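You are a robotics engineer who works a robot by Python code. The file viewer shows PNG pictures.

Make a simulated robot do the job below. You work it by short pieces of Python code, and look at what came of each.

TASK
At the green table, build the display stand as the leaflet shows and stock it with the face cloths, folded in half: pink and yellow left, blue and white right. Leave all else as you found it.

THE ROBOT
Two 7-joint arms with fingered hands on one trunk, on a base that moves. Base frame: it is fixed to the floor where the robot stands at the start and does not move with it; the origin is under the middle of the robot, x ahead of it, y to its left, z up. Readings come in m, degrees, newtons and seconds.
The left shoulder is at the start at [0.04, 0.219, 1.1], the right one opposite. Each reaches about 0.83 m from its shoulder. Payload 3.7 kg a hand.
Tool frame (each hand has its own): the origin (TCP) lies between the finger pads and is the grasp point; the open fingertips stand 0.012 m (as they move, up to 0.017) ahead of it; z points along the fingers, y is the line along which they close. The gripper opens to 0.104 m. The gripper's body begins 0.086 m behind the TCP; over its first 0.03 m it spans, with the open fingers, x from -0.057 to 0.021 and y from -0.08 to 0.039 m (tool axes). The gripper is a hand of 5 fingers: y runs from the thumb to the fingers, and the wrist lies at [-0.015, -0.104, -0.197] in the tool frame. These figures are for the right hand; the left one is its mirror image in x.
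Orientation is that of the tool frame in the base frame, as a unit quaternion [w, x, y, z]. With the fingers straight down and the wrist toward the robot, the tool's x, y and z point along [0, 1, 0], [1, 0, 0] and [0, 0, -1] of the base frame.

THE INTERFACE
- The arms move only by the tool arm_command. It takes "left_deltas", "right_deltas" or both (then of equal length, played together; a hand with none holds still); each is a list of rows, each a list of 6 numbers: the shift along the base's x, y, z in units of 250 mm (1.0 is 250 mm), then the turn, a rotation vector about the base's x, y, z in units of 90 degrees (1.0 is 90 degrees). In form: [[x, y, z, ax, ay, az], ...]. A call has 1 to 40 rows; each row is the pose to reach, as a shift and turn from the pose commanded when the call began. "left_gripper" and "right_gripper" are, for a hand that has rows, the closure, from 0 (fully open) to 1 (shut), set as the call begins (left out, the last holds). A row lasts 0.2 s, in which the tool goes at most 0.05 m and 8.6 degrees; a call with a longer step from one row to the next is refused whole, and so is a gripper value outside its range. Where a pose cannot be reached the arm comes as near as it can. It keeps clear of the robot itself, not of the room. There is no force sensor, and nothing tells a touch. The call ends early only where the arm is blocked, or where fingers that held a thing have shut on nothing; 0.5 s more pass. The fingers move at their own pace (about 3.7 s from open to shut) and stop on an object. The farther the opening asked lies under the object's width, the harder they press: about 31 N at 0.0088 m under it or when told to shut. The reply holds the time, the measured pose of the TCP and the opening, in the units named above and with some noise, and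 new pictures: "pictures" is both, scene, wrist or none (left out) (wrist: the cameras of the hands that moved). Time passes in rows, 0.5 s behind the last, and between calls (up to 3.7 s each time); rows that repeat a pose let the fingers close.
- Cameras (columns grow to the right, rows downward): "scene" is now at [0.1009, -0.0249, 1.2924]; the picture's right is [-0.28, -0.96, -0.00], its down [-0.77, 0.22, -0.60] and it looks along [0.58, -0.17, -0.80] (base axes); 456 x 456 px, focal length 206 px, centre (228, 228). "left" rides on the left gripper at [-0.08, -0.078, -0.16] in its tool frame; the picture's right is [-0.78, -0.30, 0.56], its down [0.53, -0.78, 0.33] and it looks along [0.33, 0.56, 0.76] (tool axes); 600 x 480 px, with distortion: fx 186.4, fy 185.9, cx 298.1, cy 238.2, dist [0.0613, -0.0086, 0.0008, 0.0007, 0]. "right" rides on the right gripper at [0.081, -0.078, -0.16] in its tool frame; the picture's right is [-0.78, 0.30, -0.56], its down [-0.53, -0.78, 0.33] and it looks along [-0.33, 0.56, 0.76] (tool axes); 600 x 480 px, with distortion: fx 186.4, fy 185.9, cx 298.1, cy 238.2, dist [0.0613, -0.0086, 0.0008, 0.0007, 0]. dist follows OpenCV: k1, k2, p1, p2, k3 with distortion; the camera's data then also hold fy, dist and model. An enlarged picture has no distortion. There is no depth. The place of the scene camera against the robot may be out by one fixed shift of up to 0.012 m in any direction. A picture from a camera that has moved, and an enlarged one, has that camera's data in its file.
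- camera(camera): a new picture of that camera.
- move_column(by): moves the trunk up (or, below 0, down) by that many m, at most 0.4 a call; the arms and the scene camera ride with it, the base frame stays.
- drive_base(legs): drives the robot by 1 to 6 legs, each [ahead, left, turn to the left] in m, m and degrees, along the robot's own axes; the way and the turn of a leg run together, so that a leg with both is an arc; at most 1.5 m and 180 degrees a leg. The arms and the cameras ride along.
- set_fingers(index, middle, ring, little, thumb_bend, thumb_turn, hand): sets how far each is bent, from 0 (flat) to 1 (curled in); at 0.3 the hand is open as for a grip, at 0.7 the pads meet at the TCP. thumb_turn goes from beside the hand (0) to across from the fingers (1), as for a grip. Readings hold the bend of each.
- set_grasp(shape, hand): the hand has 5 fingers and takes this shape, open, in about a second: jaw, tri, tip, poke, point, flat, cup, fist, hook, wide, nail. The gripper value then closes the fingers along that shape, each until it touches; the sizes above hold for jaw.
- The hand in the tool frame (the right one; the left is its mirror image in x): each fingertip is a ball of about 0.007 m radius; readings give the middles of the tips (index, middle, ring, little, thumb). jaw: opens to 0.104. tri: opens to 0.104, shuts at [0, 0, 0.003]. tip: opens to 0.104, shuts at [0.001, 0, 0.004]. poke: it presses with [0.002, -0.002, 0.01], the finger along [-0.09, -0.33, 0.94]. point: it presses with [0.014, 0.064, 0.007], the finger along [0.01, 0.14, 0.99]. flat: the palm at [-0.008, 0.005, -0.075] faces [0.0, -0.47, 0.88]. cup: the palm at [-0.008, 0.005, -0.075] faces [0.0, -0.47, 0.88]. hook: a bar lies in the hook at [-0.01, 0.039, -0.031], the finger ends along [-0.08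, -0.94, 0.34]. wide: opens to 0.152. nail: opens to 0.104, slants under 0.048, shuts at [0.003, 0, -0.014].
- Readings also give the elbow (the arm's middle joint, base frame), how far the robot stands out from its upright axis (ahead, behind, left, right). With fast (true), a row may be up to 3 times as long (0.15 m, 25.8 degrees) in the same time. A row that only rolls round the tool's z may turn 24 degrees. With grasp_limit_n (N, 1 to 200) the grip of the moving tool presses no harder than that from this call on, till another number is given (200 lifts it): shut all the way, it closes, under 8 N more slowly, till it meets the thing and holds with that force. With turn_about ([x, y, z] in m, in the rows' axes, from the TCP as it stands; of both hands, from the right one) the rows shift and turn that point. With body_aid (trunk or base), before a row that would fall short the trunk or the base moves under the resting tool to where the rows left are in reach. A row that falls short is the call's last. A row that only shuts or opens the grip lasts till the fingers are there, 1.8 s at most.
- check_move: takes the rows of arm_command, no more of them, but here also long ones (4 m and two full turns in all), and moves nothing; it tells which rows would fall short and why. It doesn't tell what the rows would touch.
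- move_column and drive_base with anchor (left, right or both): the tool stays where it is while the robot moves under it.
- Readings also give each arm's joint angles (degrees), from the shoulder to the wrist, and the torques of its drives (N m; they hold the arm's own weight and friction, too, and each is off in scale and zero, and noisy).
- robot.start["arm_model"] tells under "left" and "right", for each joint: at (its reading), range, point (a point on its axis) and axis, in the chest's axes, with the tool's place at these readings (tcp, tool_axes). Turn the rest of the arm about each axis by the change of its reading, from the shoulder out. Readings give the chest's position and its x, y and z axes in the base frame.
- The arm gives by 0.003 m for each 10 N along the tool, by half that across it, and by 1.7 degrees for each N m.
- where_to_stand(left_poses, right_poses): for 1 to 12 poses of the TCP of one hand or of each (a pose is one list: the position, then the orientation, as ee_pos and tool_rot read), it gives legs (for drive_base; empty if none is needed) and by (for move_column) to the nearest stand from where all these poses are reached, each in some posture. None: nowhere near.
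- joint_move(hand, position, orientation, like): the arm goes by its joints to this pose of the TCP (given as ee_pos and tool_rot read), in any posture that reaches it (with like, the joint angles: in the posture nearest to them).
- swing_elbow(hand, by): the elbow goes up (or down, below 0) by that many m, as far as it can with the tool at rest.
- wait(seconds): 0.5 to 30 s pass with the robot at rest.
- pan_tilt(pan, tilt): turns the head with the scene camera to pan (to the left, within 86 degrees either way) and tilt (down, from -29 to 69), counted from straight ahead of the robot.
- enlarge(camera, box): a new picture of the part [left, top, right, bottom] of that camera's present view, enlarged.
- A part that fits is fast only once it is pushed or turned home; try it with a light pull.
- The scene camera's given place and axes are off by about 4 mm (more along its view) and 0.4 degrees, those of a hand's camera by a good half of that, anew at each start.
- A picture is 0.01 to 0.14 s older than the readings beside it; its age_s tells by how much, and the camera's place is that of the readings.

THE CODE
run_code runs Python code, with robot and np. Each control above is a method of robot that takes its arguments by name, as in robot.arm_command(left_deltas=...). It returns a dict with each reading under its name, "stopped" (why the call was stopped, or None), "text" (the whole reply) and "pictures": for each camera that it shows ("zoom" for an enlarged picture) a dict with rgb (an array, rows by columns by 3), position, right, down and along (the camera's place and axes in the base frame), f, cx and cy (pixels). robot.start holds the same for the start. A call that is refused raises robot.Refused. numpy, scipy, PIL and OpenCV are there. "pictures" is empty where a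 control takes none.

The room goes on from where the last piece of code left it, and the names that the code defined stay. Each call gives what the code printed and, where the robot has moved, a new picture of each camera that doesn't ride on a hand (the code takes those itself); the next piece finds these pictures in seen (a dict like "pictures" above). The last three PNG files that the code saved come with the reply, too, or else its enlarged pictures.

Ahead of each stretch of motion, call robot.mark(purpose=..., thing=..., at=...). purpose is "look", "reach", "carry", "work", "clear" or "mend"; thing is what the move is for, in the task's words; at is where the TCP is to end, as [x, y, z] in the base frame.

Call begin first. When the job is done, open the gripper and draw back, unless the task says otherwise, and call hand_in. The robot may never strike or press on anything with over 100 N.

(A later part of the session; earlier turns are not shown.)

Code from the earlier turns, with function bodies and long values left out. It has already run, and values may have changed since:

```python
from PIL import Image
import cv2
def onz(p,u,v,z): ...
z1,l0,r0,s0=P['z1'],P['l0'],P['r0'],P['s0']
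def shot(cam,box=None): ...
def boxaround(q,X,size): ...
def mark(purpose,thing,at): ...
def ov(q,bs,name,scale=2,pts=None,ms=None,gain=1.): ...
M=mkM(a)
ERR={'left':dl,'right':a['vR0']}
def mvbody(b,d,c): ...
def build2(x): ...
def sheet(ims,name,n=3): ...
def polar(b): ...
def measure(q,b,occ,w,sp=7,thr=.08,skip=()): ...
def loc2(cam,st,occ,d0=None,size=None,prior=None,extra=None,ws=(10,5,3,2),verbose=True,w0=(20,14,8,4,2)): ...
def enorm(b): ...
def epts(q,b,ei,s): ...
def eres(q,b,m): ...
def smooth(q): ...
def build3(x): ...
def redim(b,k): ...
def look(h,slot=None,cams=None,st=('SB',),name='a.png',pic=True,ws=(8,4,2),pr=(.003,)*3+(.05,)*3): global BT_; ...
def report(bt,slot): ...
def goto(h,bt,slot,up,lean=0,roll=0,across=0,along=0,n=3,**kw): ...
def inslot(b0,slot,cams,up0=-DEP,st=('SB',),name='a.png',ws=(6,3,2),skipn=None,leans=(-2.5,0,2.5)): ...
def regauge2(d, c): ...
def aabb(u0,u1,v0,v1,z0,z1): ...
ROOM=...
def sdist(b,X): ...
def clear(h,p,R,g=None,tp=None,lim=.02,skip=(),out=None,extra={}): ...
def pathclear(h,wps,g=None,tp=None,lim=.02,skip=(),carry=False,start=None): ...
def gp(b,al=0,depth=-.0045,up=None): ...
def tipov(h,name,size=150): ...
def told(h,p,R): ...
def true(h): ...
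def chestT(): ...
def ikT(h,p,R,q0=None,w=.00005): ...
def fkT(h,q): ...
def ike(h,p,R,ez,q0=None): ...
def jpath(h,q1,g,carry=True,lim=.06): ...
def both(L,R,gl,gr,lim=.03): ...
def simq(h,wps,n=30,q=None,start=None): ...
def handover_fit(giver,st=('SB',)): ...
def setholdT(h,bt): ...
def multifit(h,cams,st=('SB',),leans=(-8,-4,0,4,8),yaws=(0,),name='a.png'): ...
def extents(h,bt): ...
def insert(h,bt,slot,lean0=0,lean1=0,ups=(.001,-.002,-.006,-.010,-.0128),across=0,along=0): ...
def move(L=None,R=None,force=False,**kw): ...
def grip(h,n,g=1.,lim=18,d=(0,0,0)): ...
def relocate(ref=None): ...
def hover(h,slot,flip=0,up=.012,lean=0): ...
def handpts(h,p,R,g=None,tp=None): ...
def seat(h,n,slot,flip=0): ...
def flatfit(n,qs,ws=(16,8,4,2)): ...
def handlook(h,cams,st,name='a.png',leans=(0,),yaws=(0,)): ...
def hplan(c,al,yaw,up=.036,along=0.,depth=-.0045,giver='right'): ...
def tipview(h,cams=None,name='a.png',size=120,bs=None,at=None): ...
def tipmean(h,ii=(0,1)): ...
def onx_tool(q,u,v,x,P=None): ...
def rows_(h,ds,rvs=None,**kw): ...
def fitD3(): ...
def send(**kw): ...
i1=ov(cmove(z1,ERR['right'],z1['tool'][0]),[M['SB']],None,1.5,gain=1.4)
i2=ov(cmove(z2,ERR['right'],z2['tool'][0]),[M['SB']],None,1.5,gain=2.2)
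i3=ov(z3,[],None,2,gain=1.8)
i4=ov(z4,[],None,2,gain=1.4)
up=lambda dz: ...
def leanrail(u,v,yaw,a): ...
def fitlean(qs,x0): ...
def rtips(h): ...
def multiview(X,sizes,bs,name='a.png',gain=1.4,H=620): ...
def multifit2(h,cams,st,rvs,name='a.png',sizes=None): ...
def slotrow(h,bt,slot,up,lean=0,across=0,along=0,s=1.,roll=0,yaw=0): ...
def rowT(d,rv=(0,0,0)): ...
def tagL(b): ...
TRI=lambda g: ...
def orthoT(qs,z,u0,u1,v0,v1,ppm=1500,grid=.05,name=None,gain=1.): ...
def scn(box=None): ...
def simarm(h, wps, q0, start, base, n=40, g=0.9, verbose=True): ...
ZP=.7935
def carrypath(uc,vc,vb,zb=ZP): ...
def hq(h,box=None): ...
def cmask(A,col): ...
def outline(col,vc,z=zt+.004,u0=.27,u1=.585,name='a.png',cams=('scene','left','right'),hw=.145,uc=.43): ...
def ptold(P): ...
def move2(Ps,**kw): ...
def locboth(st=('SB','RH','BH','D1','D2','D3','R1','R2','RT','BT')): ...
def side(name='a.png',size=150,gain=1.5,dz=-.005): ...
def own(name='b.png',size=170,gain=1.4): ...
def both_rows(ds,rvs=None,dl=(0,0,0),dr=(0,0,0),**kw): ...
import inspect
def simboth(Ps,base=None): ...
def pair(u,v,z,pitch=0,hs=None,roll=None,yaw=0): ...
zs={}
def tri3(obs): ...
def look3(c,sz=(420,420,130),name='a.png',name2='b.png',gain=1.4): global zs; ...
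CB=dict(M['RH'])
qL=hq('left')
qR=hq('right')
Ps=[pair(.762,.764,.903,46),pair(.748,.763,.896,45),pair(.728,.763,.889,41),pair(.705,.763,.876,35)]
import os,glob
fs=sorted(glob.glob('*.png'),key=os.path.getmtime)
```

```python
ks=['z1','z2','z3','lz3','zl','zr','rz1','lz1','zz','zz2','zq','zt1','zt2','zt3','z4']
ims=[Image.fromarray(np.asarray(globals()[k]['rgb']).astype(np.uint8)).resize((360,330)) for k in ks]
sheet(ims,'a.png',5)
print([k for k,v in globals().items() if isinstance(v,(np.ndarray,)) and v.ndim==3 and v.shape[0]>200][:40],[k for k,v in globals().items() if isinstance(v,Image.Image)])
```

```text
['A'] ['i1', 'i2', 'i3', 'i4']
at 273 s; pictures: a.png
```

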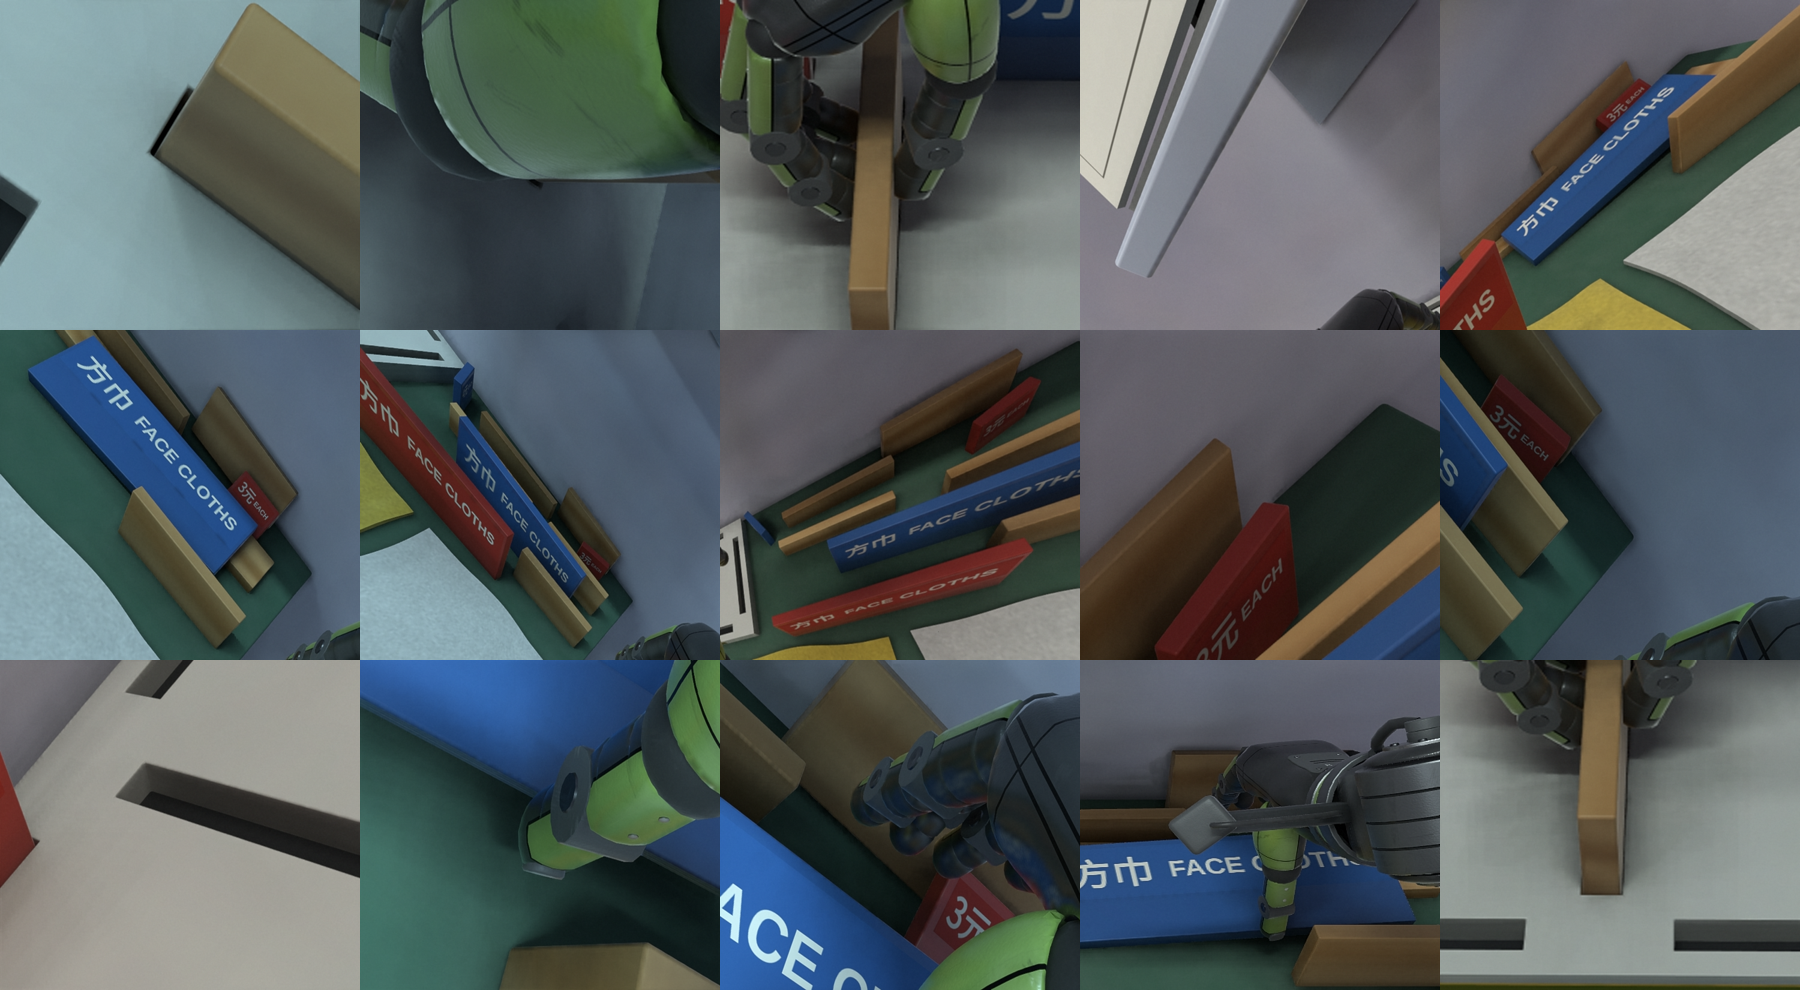

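```python
ims=[i.convert('RGB').resize((450,400)) for i in(i1,i2,i3,i4)]+[Image.fromarray(np.asarray(s0['rgb']).astype(np.uint8)).resize((450,400))]+[ov(shot(c),[],None,1).resize((450,400)) for c in('left','right','scene')]
sheet(ims,'a.png',4); print(ROOM['leaflet'])
```

```text
{'p': array([0.7165, 0.062 , 1.16  ]), 'R': array([[1., 0., 0.],
       [0., 1., 0.],
       [0., 0., 1.]]), 'dim': array([0.21, 0.43, 0.34])}
at 273 s; pictures: a.png
```

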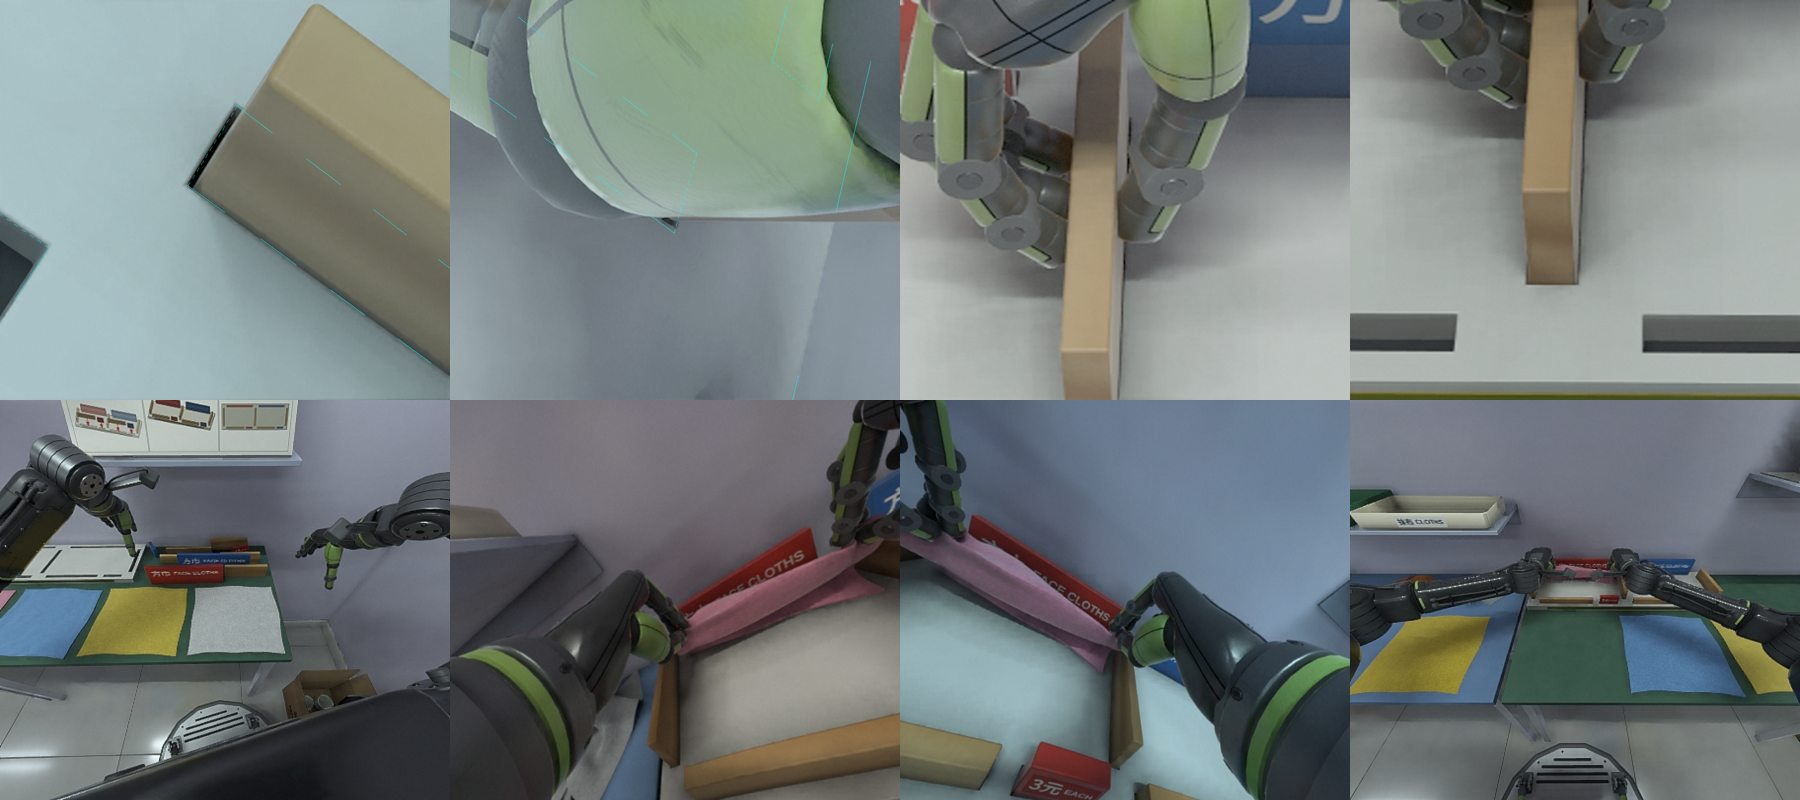

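```python
Ps=[pair(.697,.763,.903,35),pair(.672,.763,.917,34),pair(.648,.763,.914,32)]
L,R=simboth(Ps)
mark('mend','pink face cloth',[.648,.763,.914])
move2(Ps,step=.016,astep=3)
look3([.645,.77,.85],(460,460,150))
```

```text
left end q [ 87.  33. -92. 103.  18. -65.  88.] margins [ 83.  51.  54.  41. 146.  50.  81.] elbow [0.34 1.17 1.04] minz 1.02 {}
right end q [ 74.  41. -75. 106.  17. -63.  76.] margins [ 96.  58.  71.  38. 147.  52.  94.] elbow [0.3  0.38 1.  ] minz 0.97 {}
{'hands': (22.5, 'cam/cam', 0.0)}
left T [0.6468 0.8636 0.9211] ypr [-0.05 32.3  -5.92] w 0.0032 q [87.0, 33.4, -91.5, 103.1, 18.1, -65.5, 88.6] elbow [0.33 1.17 1.04]
right T [0.6438 0.6603 0.9196] ypr [-0.86 31.66  6.24] w 0.0067 q [74.8, 41.2, -75.7, 106.3, 17.6, -63.7, 76.2] elbow [0.3  0.38 1.  ]
at 274 s; pictures: scene, a.png, b.png
```

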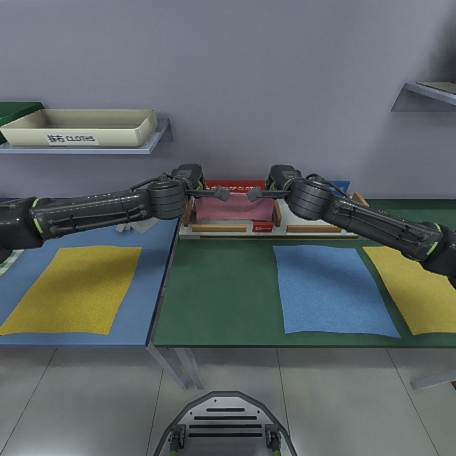

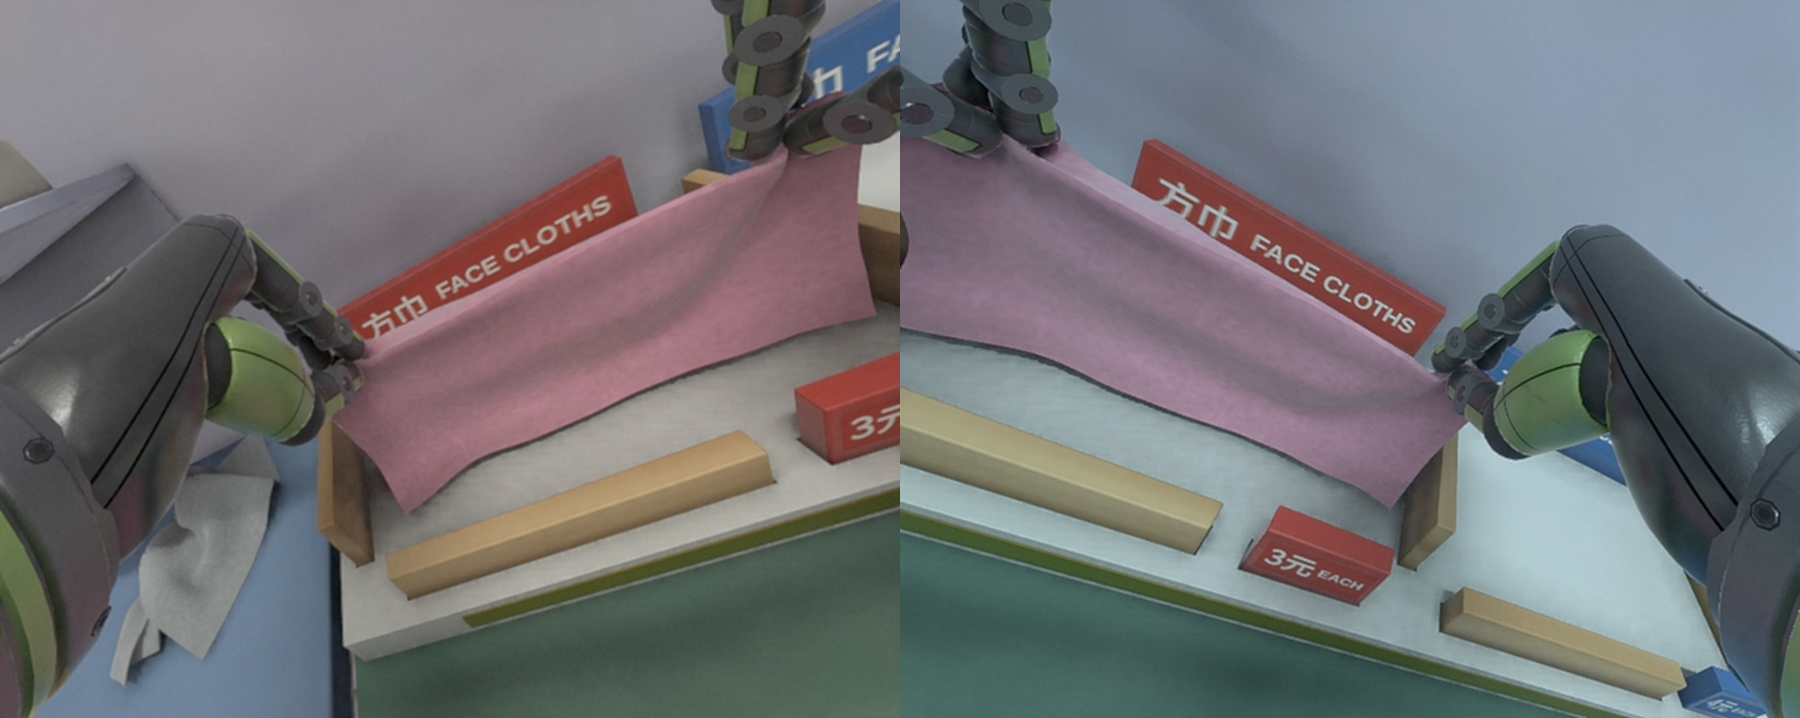

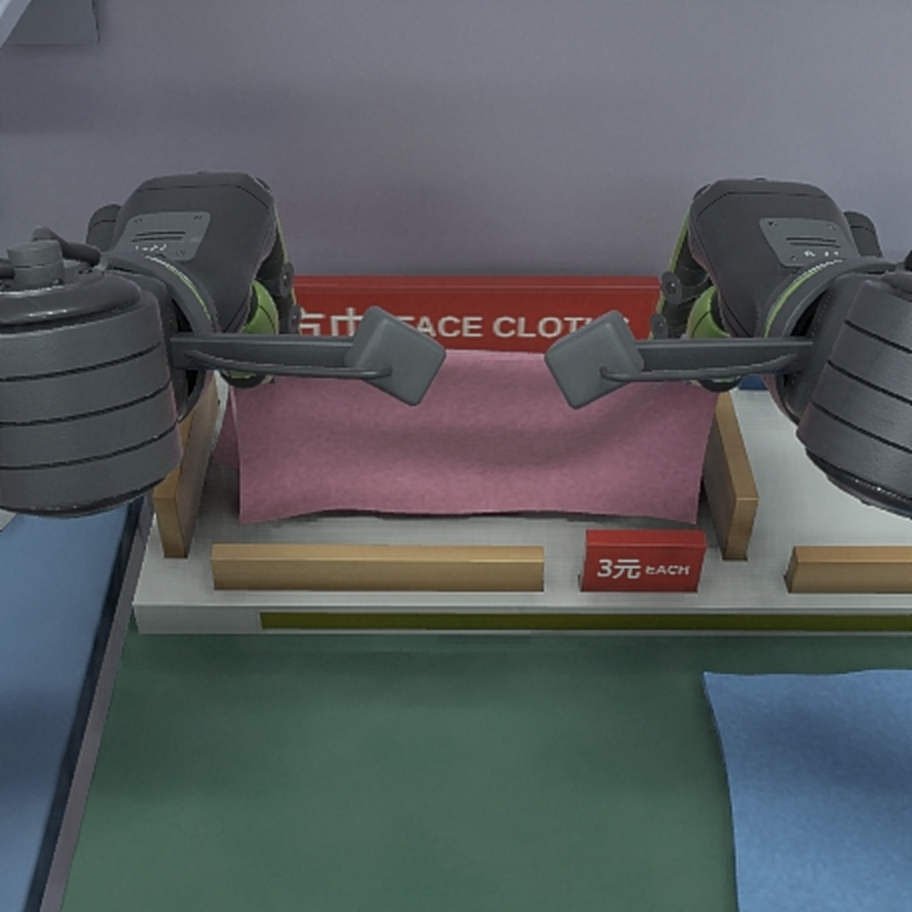

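```python
print('nearL',tri3([(zs['scene'],np.array([241,523])/2),(zs['left'],np.array([410,514])/1.5)]))
print('nearR',tri3([(zs['scene'],np.array([698,523])/2),(zs['left'],np.array([877,316])/1.5),(zs['right'],np.array([492,509])/1.5)]))
for z in(.81,.82,.83): print(z,onz(zs['scene'],216/2,465/2,z).round(4))
q=scn(); z1=scn(boxaround(q,[[.66,.90,.83]],50)); z2=scn(boxaround(q,[[.66,.645,.83]],50))
sheet([ov(z1,[],None,2,gain=1.5),ov(z2,[],None,2,gain=1.5)],'a.png',2)
locboth(('SB','BH','D2','D3','R1','R2','RT'))
```

```text
nearL (array([0.6226, 0.8817, 0.8179]), [3.3, 3.3])
nearR (array([0.6462, 0.6372, 0.7968]), [2.9, 3.9, 1.1])
0.81 [0.6831 0.9063 0.81  ]
0.82 [0.671  0.9036 0.82  ]
0.83 [0.6589 0.9009 0.83  ]
edge fit: n 1443 median px 0.32 inl 0.77
left true-told mm [ 3.8  1.  -2.3] deg [0.02 0.22 0.44] sig [0.09 0.1  0.08]
edge fit: n 1268 median px 0.46 inl 0.77
right true-told mm [ 4.8 -2.2 -4.6] deg [ 0.06 -0.15  0.92] sig [0.13 0.12 0.15]
at 276 s; pictures: a.png
```

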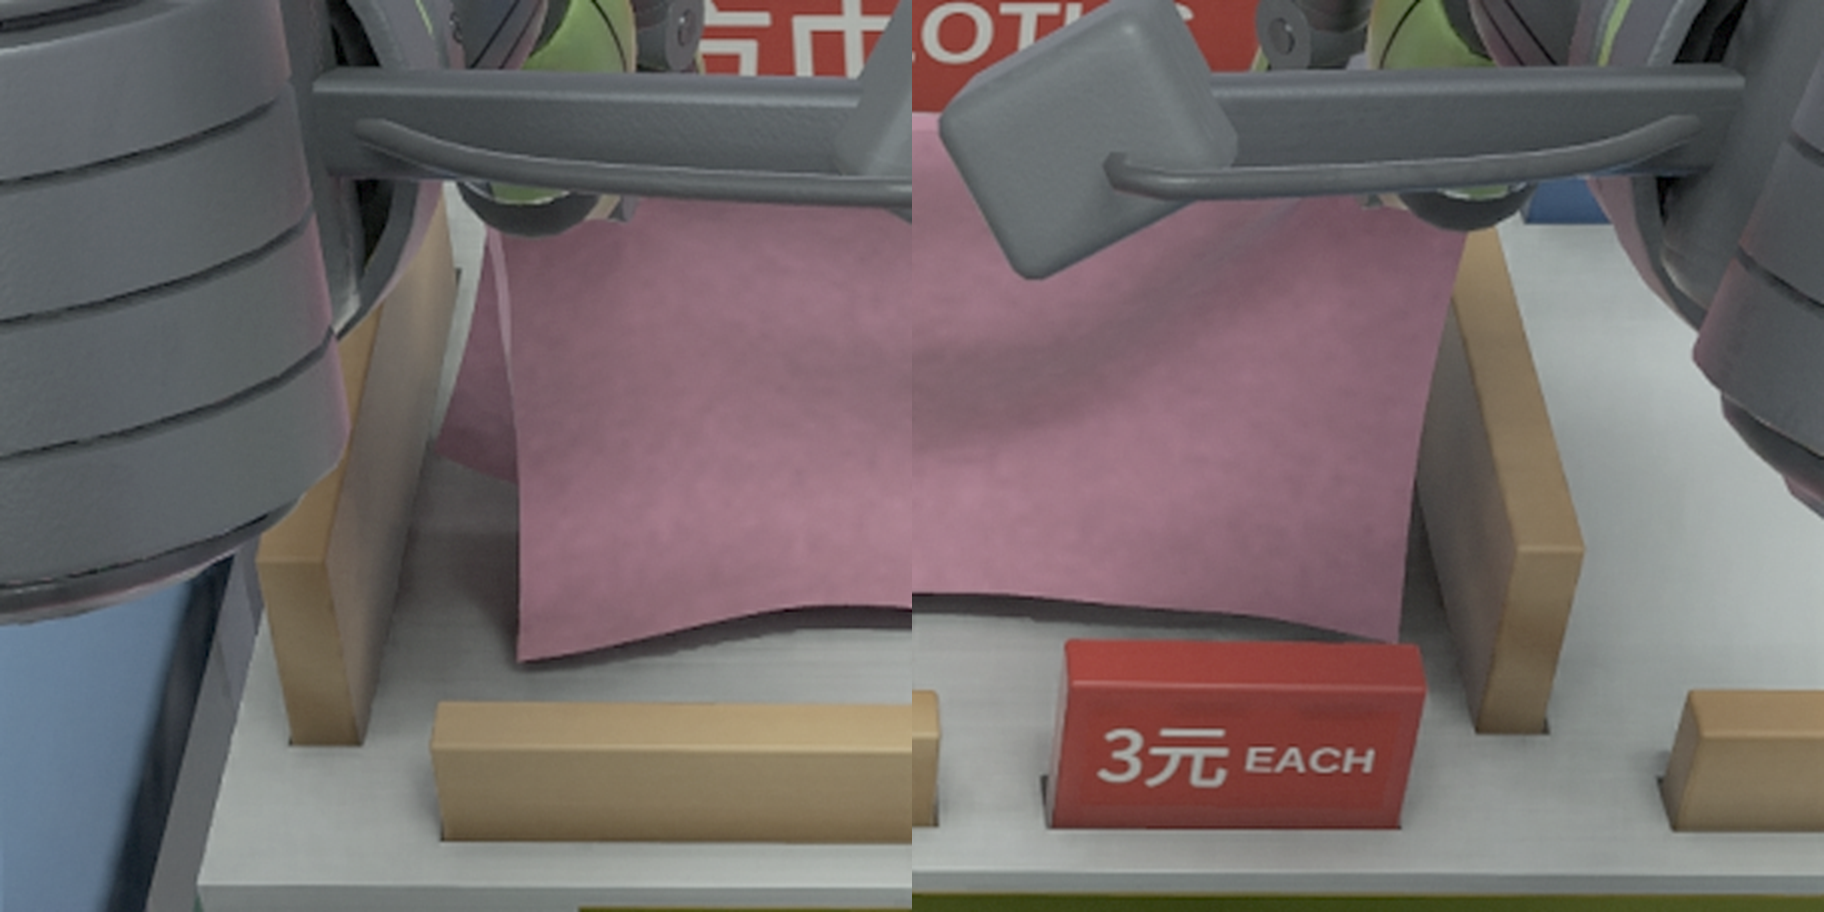

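```python
for u in(.735,.745):
  for z in(.815,.825):
    for p in(12,20,28):
        P=pair(u,.765,z,p); r=[]
        for h,m in(('left',-1),('right',1)):
          for g in(1,.7):
            c=clear(h,*told(h,*P[h]),tp=TRI(g)*[m,1,1],lim=.03,skip=('table',)); r.append({k:v[:2] for k,v in c.items()})
        print(u,z,p,r[0],r[1].get('RH'),r[1].get('SB'),'|',{k:v for k,v in r[2].items() if k not in('SB','RH')})
```

```text
0.735 0.815 12 {'SB': (11.0, 'th'), 'RH': (14.1, 'f1'), 'D2': (15.1, 'f3'), 'shelf2': (15.5, 'wristbig')} (3.8, 'f1') (7.7, 'th') | {'D3': (13.3, 'f2')}
0.735 0.815 20 {'SB': (10.0, 'th'), 'RH': (19.0, 'f1'), 'D2': (15.2, 'f3')} (9.5, 'f1') (4.7, 'th') | {'D3': (14.9, 'f2')}
0.735 0.815 28 {'SB': (9.2, 'th'), 'RH': (24.3, 'f1'), 'D2': (14.6, 'f3')} (12.7, 'f1') (1.9, 'th') | {'D3': (13.8, 'f2')}
0.735 0.825 12 {'SB': (21.0, 'th'), 'RH': (14.1, 'f1'), 'D2': (24.9, 'f3'), 'shelf2': (7.9, 'wristbig')} (3.8, 'f1') (17.7, 'th') | {'D3': (20.6, 'f1')}
0.735 0.825 20 {'SB': (20.0, 'th'), 'RH': (19.0, 'f1'), 'D2': (25.1, 'f3'), 'shelf2': (26.6, 'wristbig')} (9.6, 'f1') (14.7, 'th') | {'D3': (21.0, 'f1')}
0.735 0.825 28 {'SB': (19.2, 'th'), 'RH': (24.3, 'f1'), 'D2': (24.4, 'f3')} (12.7, 'f1') (11.9, 'th') | {'D3': (21.3, 'f1')}
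0.745 0.815 12 {'SB': (11.0, 'th'), 'RH': (4.1, 'f1'), 'D2': (15.1, 'f3'), 'shelf2': (15.5, 'wristbig')} (-6.2, 'f1') (7.7, 'th') | {'BH': (26.3, 'f3'), 'D3': (13.3, 'f2')}
0.745 0.815 20 {'SB': (10.0, 'th'), 'RH': (9.0, 'f1'), 'D2': (15.2, 'f3')} (-0.5, 'f1') (4.7, 'th') | {'D3': (14.9, 'f2')}
0.745 0.815 28 {'SB': (9.2, 'th'), 'RH': (14.3, 'f1'), 'D2': (14.6, 'f3')} (2.7, 'f1') (1.9, 'th') | {'D3': (13.8, 'f2')}
0.745 0.825 12 {'SB': (21.0, 'th'), 'RH': (4.1, 'f1'), 'D2': (24.9, 'f3'), 'shelf2': (7.9, 'wristbig')} (-6.2, 'f1') (17.7, 'th') | {'D3': (20.6, 'f1')}
0.745 0.825 20 {'SB': (20.0, 'th'), 'RH': (9.0, 'f1'), 'D2': (25.1, 'f3'), 'shelf2': (25.1, 'wristbig')} (-0.4, 'f1') (14.7, 'th') | {'D3': (21.0, 'f1')}
0.745 0.825 28 {'SB': (19.2, 'th'), 'RH': (14.3, 'f1'), 'D2': (24.4, 'f3')} (2.7, 'f1') (11.9, 'th') | {'D3': (21.3, 'f1')}
at 276 s; pictures: none, as the robot has not moved
```

```python
Ps=[pair(.635,.764,.942,30),pair(.595,.765,.947,28),pair(.565,.765,.92,27),pair(.578,.765,.893,27),pair(.625,.765,.885,27),pair(.675,.765,.872,26)]
mark('mend','pink face cloth',[.675,.765,.872])
move2(Ps,step=.015,astep=3)
look3([.645,.77,.83],(460,460,150))
```

```text
left T [0.6715 0.8674 0.8733] ypr [-0.77 26.07 -5.71] w 0.003 q [85.6, 30.8, -94.2, 93.2, 23.3, -57.8, 86.0] elbow [0.34 1.16 1.04]
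right T [0.6689 0.6649 0.8764] ypr [-0.94 26.02  5.93] w 0.0067 q [74.5, 36.9, -78.1, 96.1, 21.9, -59.4, 73.8] elbow [0.31 0.4  0.99]
at 280 s; pictures: scene, a.png, b.png
```

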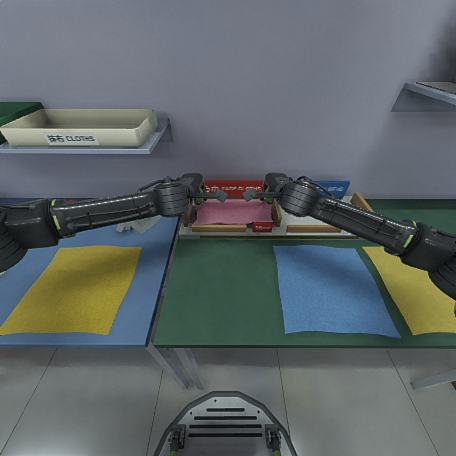

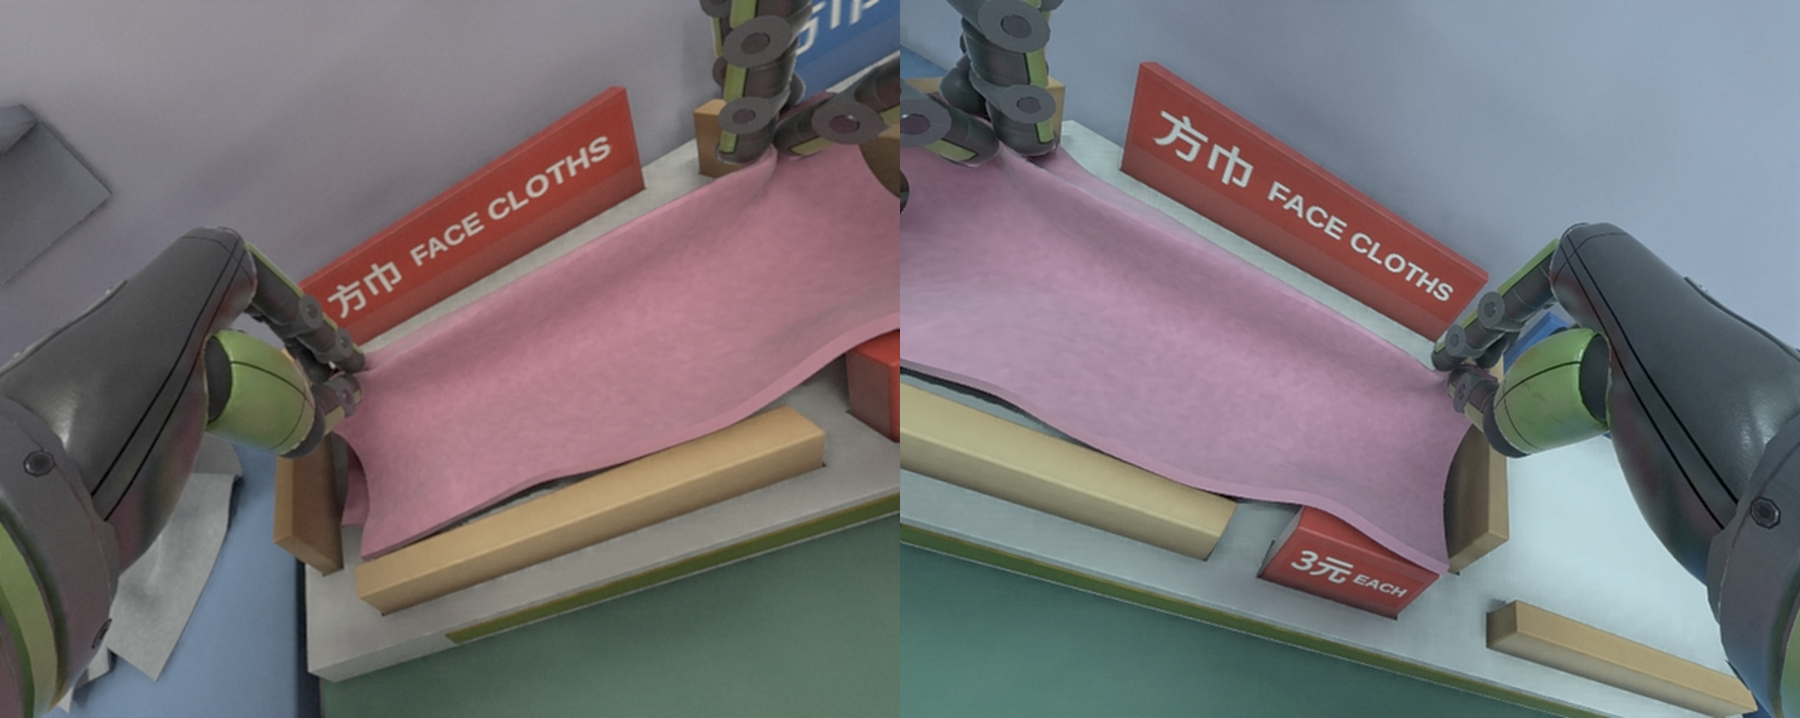

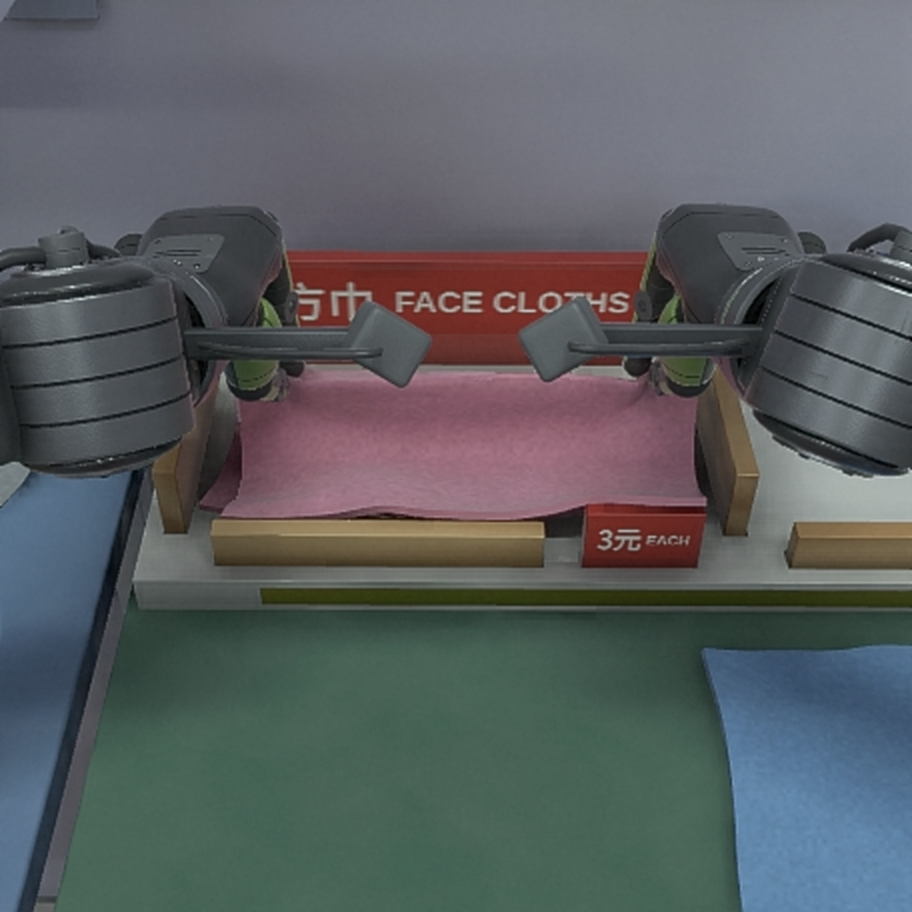

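```python
Ps=[pair(.71,.764,.851,24),pair(.738,.764,.824,22)]
mark('carry','pink face cloth',[.738,.764,.824])
move2(Ps,step=.011,astep=3)
look3([.70,.77,.81],(480,480,130))
```

```text
left T [0.7342 0.8654 0.8269] ypr [-0.65 22.46 -6.24] w 0.003 q [82.8, 21.8, -95.4, 70.0, 29.6, -44.5, 79.0] elbow [0.36 1.11 1.02]
right T [0.7314 0.6634 0.8297] ypr [-0.86 22.09  5.86] w 0.0067 q [73.6, 27.8, -78.7, 73.5, 27.3, -47.8, 65.6] elbow [0.33 0.44 0.98]
at 282 s; pictures: scene, a.png, b.png
```

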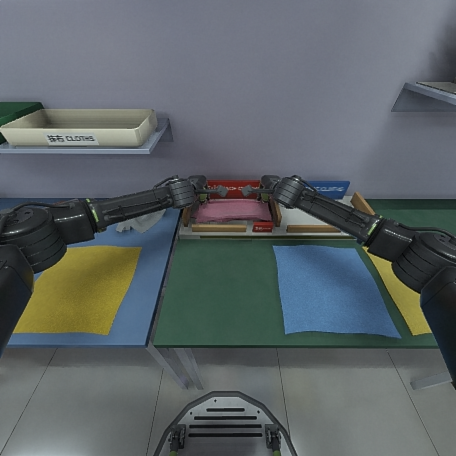

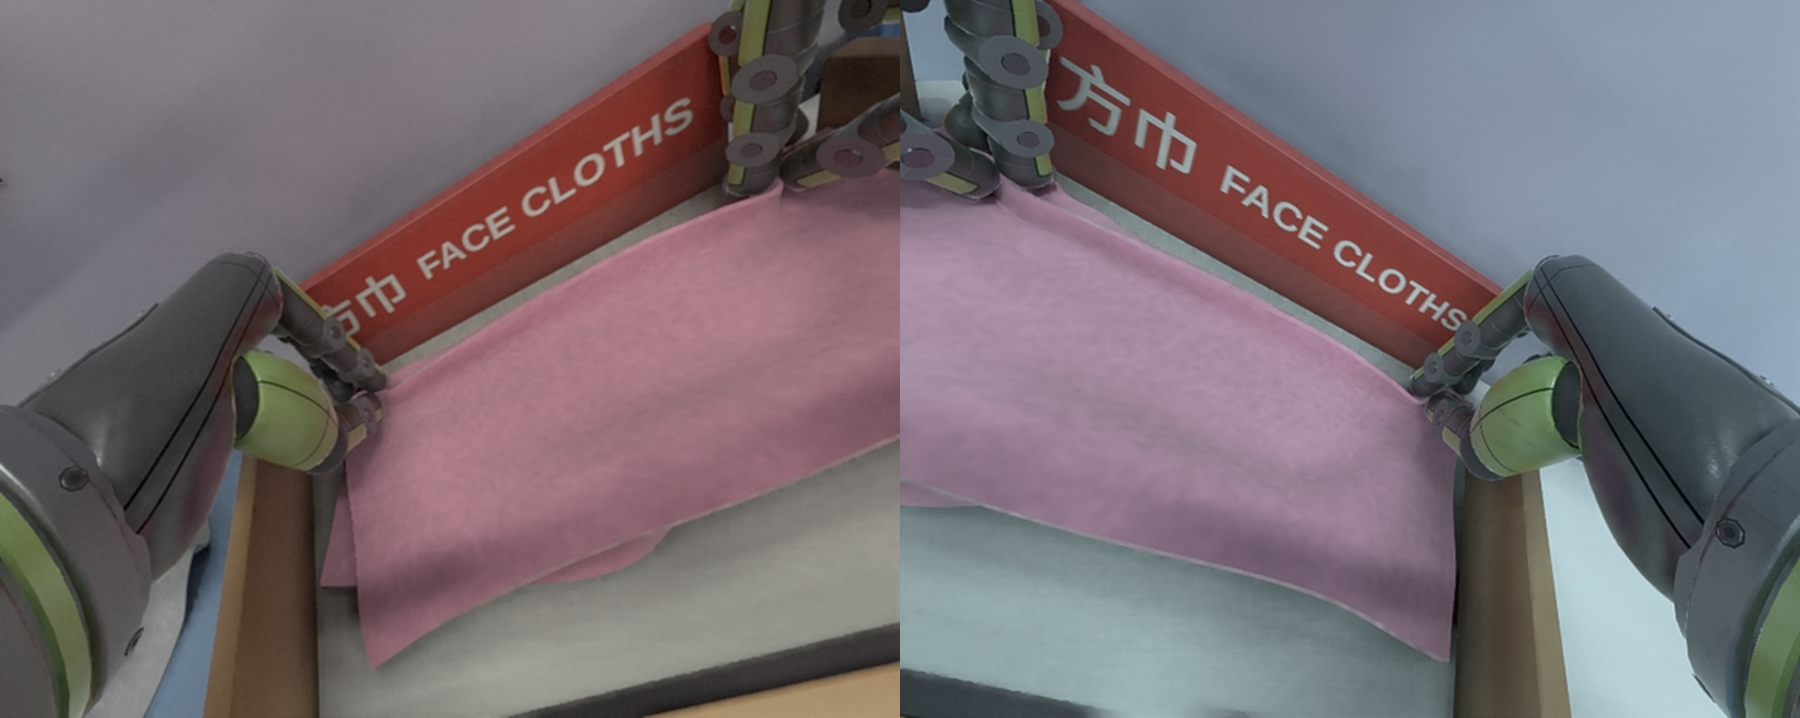

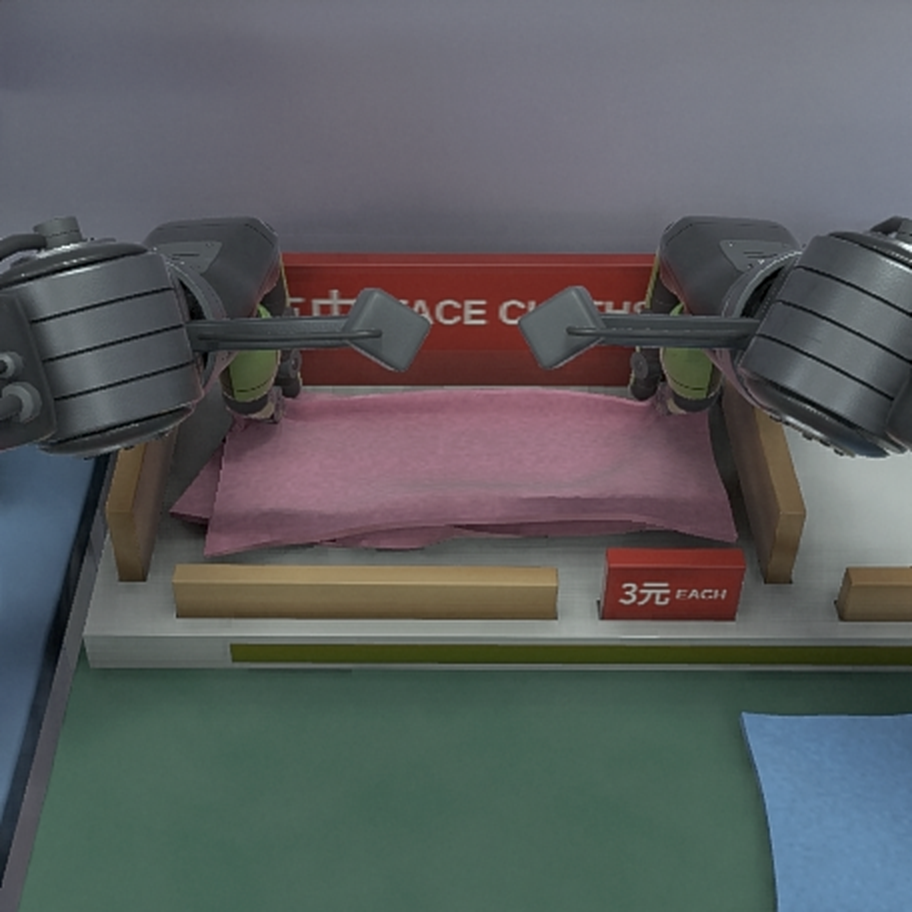

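```python
q=scn(); z1=scn(boxaround(q,[[.66,.84,.80]],50)); z2=scn(boxaround(q,[[.66,.70,.80]],50))
sheet([ov(z1,[],None,2,gain=1.6),ov(z2,[],None,2,gain=1.6)],'a.png',2)
ims=[]
for cam in('left','right'):
    q=shot(cam); ims.append(ov(hq(cam,boxaround(q,[[.655,.80 if cam=='left' else .77,.80]],330)),[],None,1.5,gain=1.7))
sheet(ims,'b.png',2)
for n,obs in dict(topL=[('scene',(205,555),2),('left',(372,669),1.5)],botL=[('scene',(170,513),2),('left',(322,585),1.5)],topR=[('scene',(738,541),2),('right',(549,661),1.5)]).items(): print(n,tri3([(zs[c],np.array(p)/s) for c,p,s in obs]))
```

```text
topL (array([0.6335, 0.8891, 0.8014]), [0.4, 0.4])
botL (array([0.6648, 0.9098, 0.8002]), [0.3, 0.3])
topR (array([0.6398, 0.6366, 0.806 ]), [0.5, 0.5])
at 282 s; pictures: a.png, b.png
```

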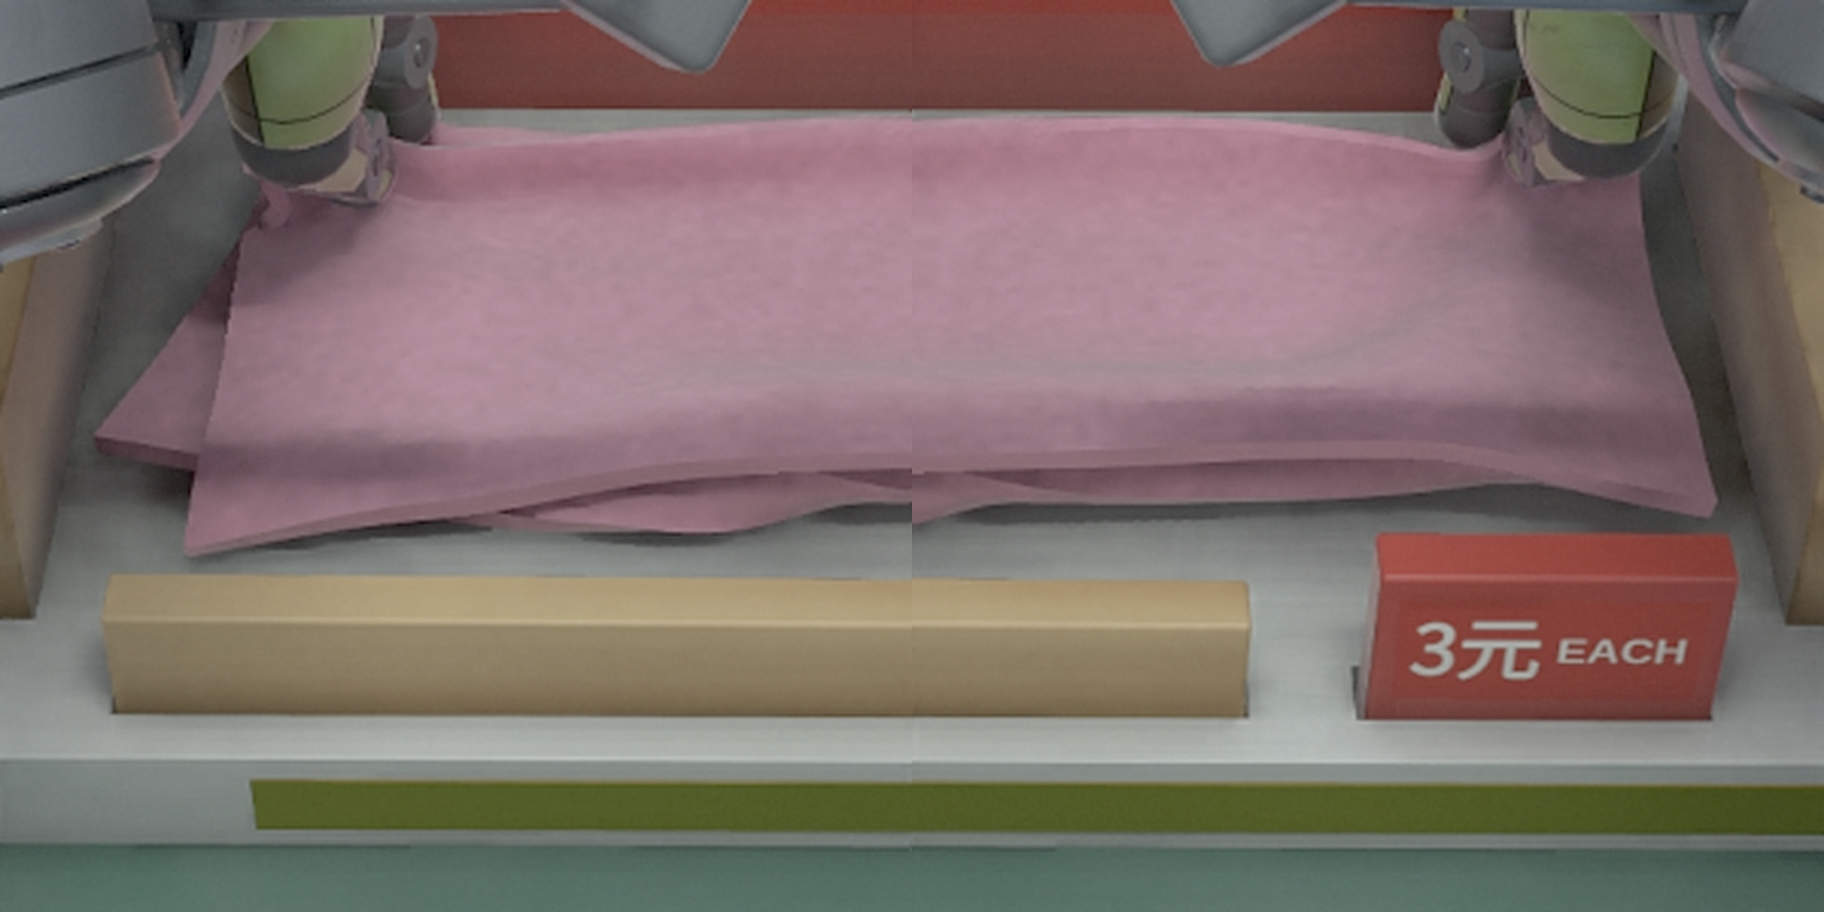

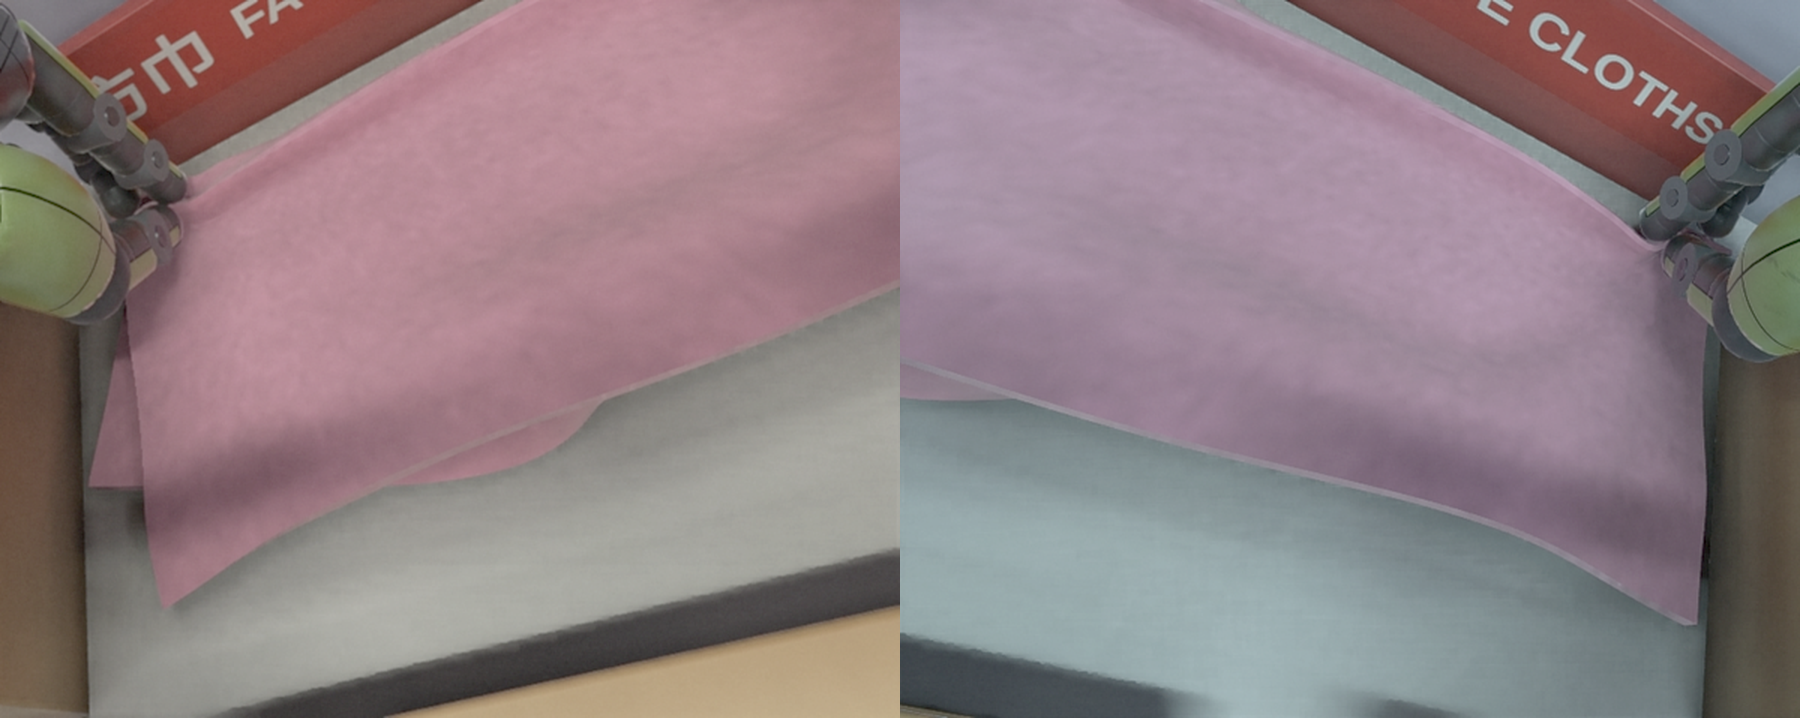

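```python
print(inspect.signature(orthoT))
def hmap(u0,u1,v0,v1,z0,z1,name='a.png',ppm=1500,dz=.001,win=31,nav=2,size=400):
    c=np.array([(u0+u1)/2,(v0+v1)/2,(z0+z1)/2]); Q={}
    for cam in('left','right'):
        q=shot(cam); Q[cam]=[]
        for vv in(v0+.17*(v1-v0),c[1],v1-.17*(v1-v0)):
            Q[cam].append(hq(cam,boxaround(q,[[c[0],vv,c[2]]],size*.6)))
        Q[cam].append(hq(cam))
    Z=np.arange(z0,z1,dz); sc=[]
    def hp(A):
        g=np.asarray(A).astype(np.float32).mean(2); return cv2.GaussianBlur(g,(0,0),1.2)-cv2.GaussianBlur(g,(0,0),6)
    for z in Z:
        a,b=[hp(orthoT(Q[cam],z,u0,u1,v0,v1,ppm,grid=0)) for cam in('left','right')]
        a=np.clip(a,-3,3); b=np.clip(b,-3,3); f=lambda x:cv2.GaussianBlur(x,(0,0),win/3.)
        sc.append(f(a*b)/np.sqrt(f(a*a)*f(b*b)+1e-6))
    sc=np.array(sc); H=Z[sc.argmax(0)]; C=sc.max(0)
    im=cv2.applyColorMap(((H-z0)/(z1-z0)*255).astype(np.uint8),cv2.COLORMAP_JET)[...,::-1].copy(); im[C<.3]=0
    A=np.asarray(orthoT(Q['left'],z0+.015,u0,u1,v0,v1,ppm,grid=0)); B=np.asarray(orthoT(Q['right'],z0+.015,u0,u1,v0,v1,ppm,grid=0))
    sheet([Image.fromarray(x).resize((int(x.shape[1]*1.3),int(x.shape[0]*1.3))) for x in(im,A,B)],name,3)
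    vs=np.linspace(v1-.035,v0+.035,7); print('u\\v',vs.round(3))
    for u in np.arange(u1-.01,u0,-.01): print(round(u,3),[int(round((H[int((u1-u)*ppm),int((v1-v)*ppm)]-ZP)*1e3)) if C[int((u1-u)*ppm),int((v1-v)*ppm)]>.3 else None for v in vs])
    return H,C
locboth(('SB','RH','BH','D2','D3','R1','RT'))
H,C=hmap(.61,.78,.625,.917,.788,.84)
```

```text
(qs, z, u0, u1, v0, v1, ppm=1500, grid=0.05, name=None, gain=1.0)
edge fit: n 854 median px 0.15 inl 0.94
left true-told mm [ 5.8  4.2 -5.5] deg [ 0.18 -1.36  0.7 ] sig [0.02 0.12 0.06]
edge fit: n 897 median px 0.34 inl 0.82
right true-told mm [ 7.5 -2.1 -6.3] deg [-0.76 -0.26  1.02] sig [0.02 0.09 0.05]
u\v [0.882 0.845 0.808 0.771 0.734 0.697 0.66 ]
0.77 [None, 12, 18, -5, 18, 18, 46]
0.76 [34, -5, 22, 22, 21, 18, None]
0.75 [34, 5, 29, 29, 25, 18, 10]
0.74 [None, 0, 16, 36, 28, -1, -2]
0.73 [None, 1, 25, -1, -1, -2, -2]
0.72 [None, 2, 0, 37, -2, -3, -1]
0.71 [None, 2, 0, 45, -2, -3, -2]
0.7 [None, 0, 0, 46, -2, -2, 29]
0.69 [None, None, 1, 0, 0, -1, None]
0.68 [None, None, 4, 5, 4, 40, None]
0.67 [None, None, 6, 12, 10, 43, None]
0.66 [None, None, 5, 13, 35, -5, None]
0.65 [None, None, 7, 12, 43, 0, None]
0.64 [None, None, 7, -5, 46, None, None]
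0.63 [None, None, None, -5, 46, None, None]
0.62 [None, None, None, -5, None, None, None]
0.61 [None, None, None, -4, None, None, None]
at 282 s; pictures: a.png
```

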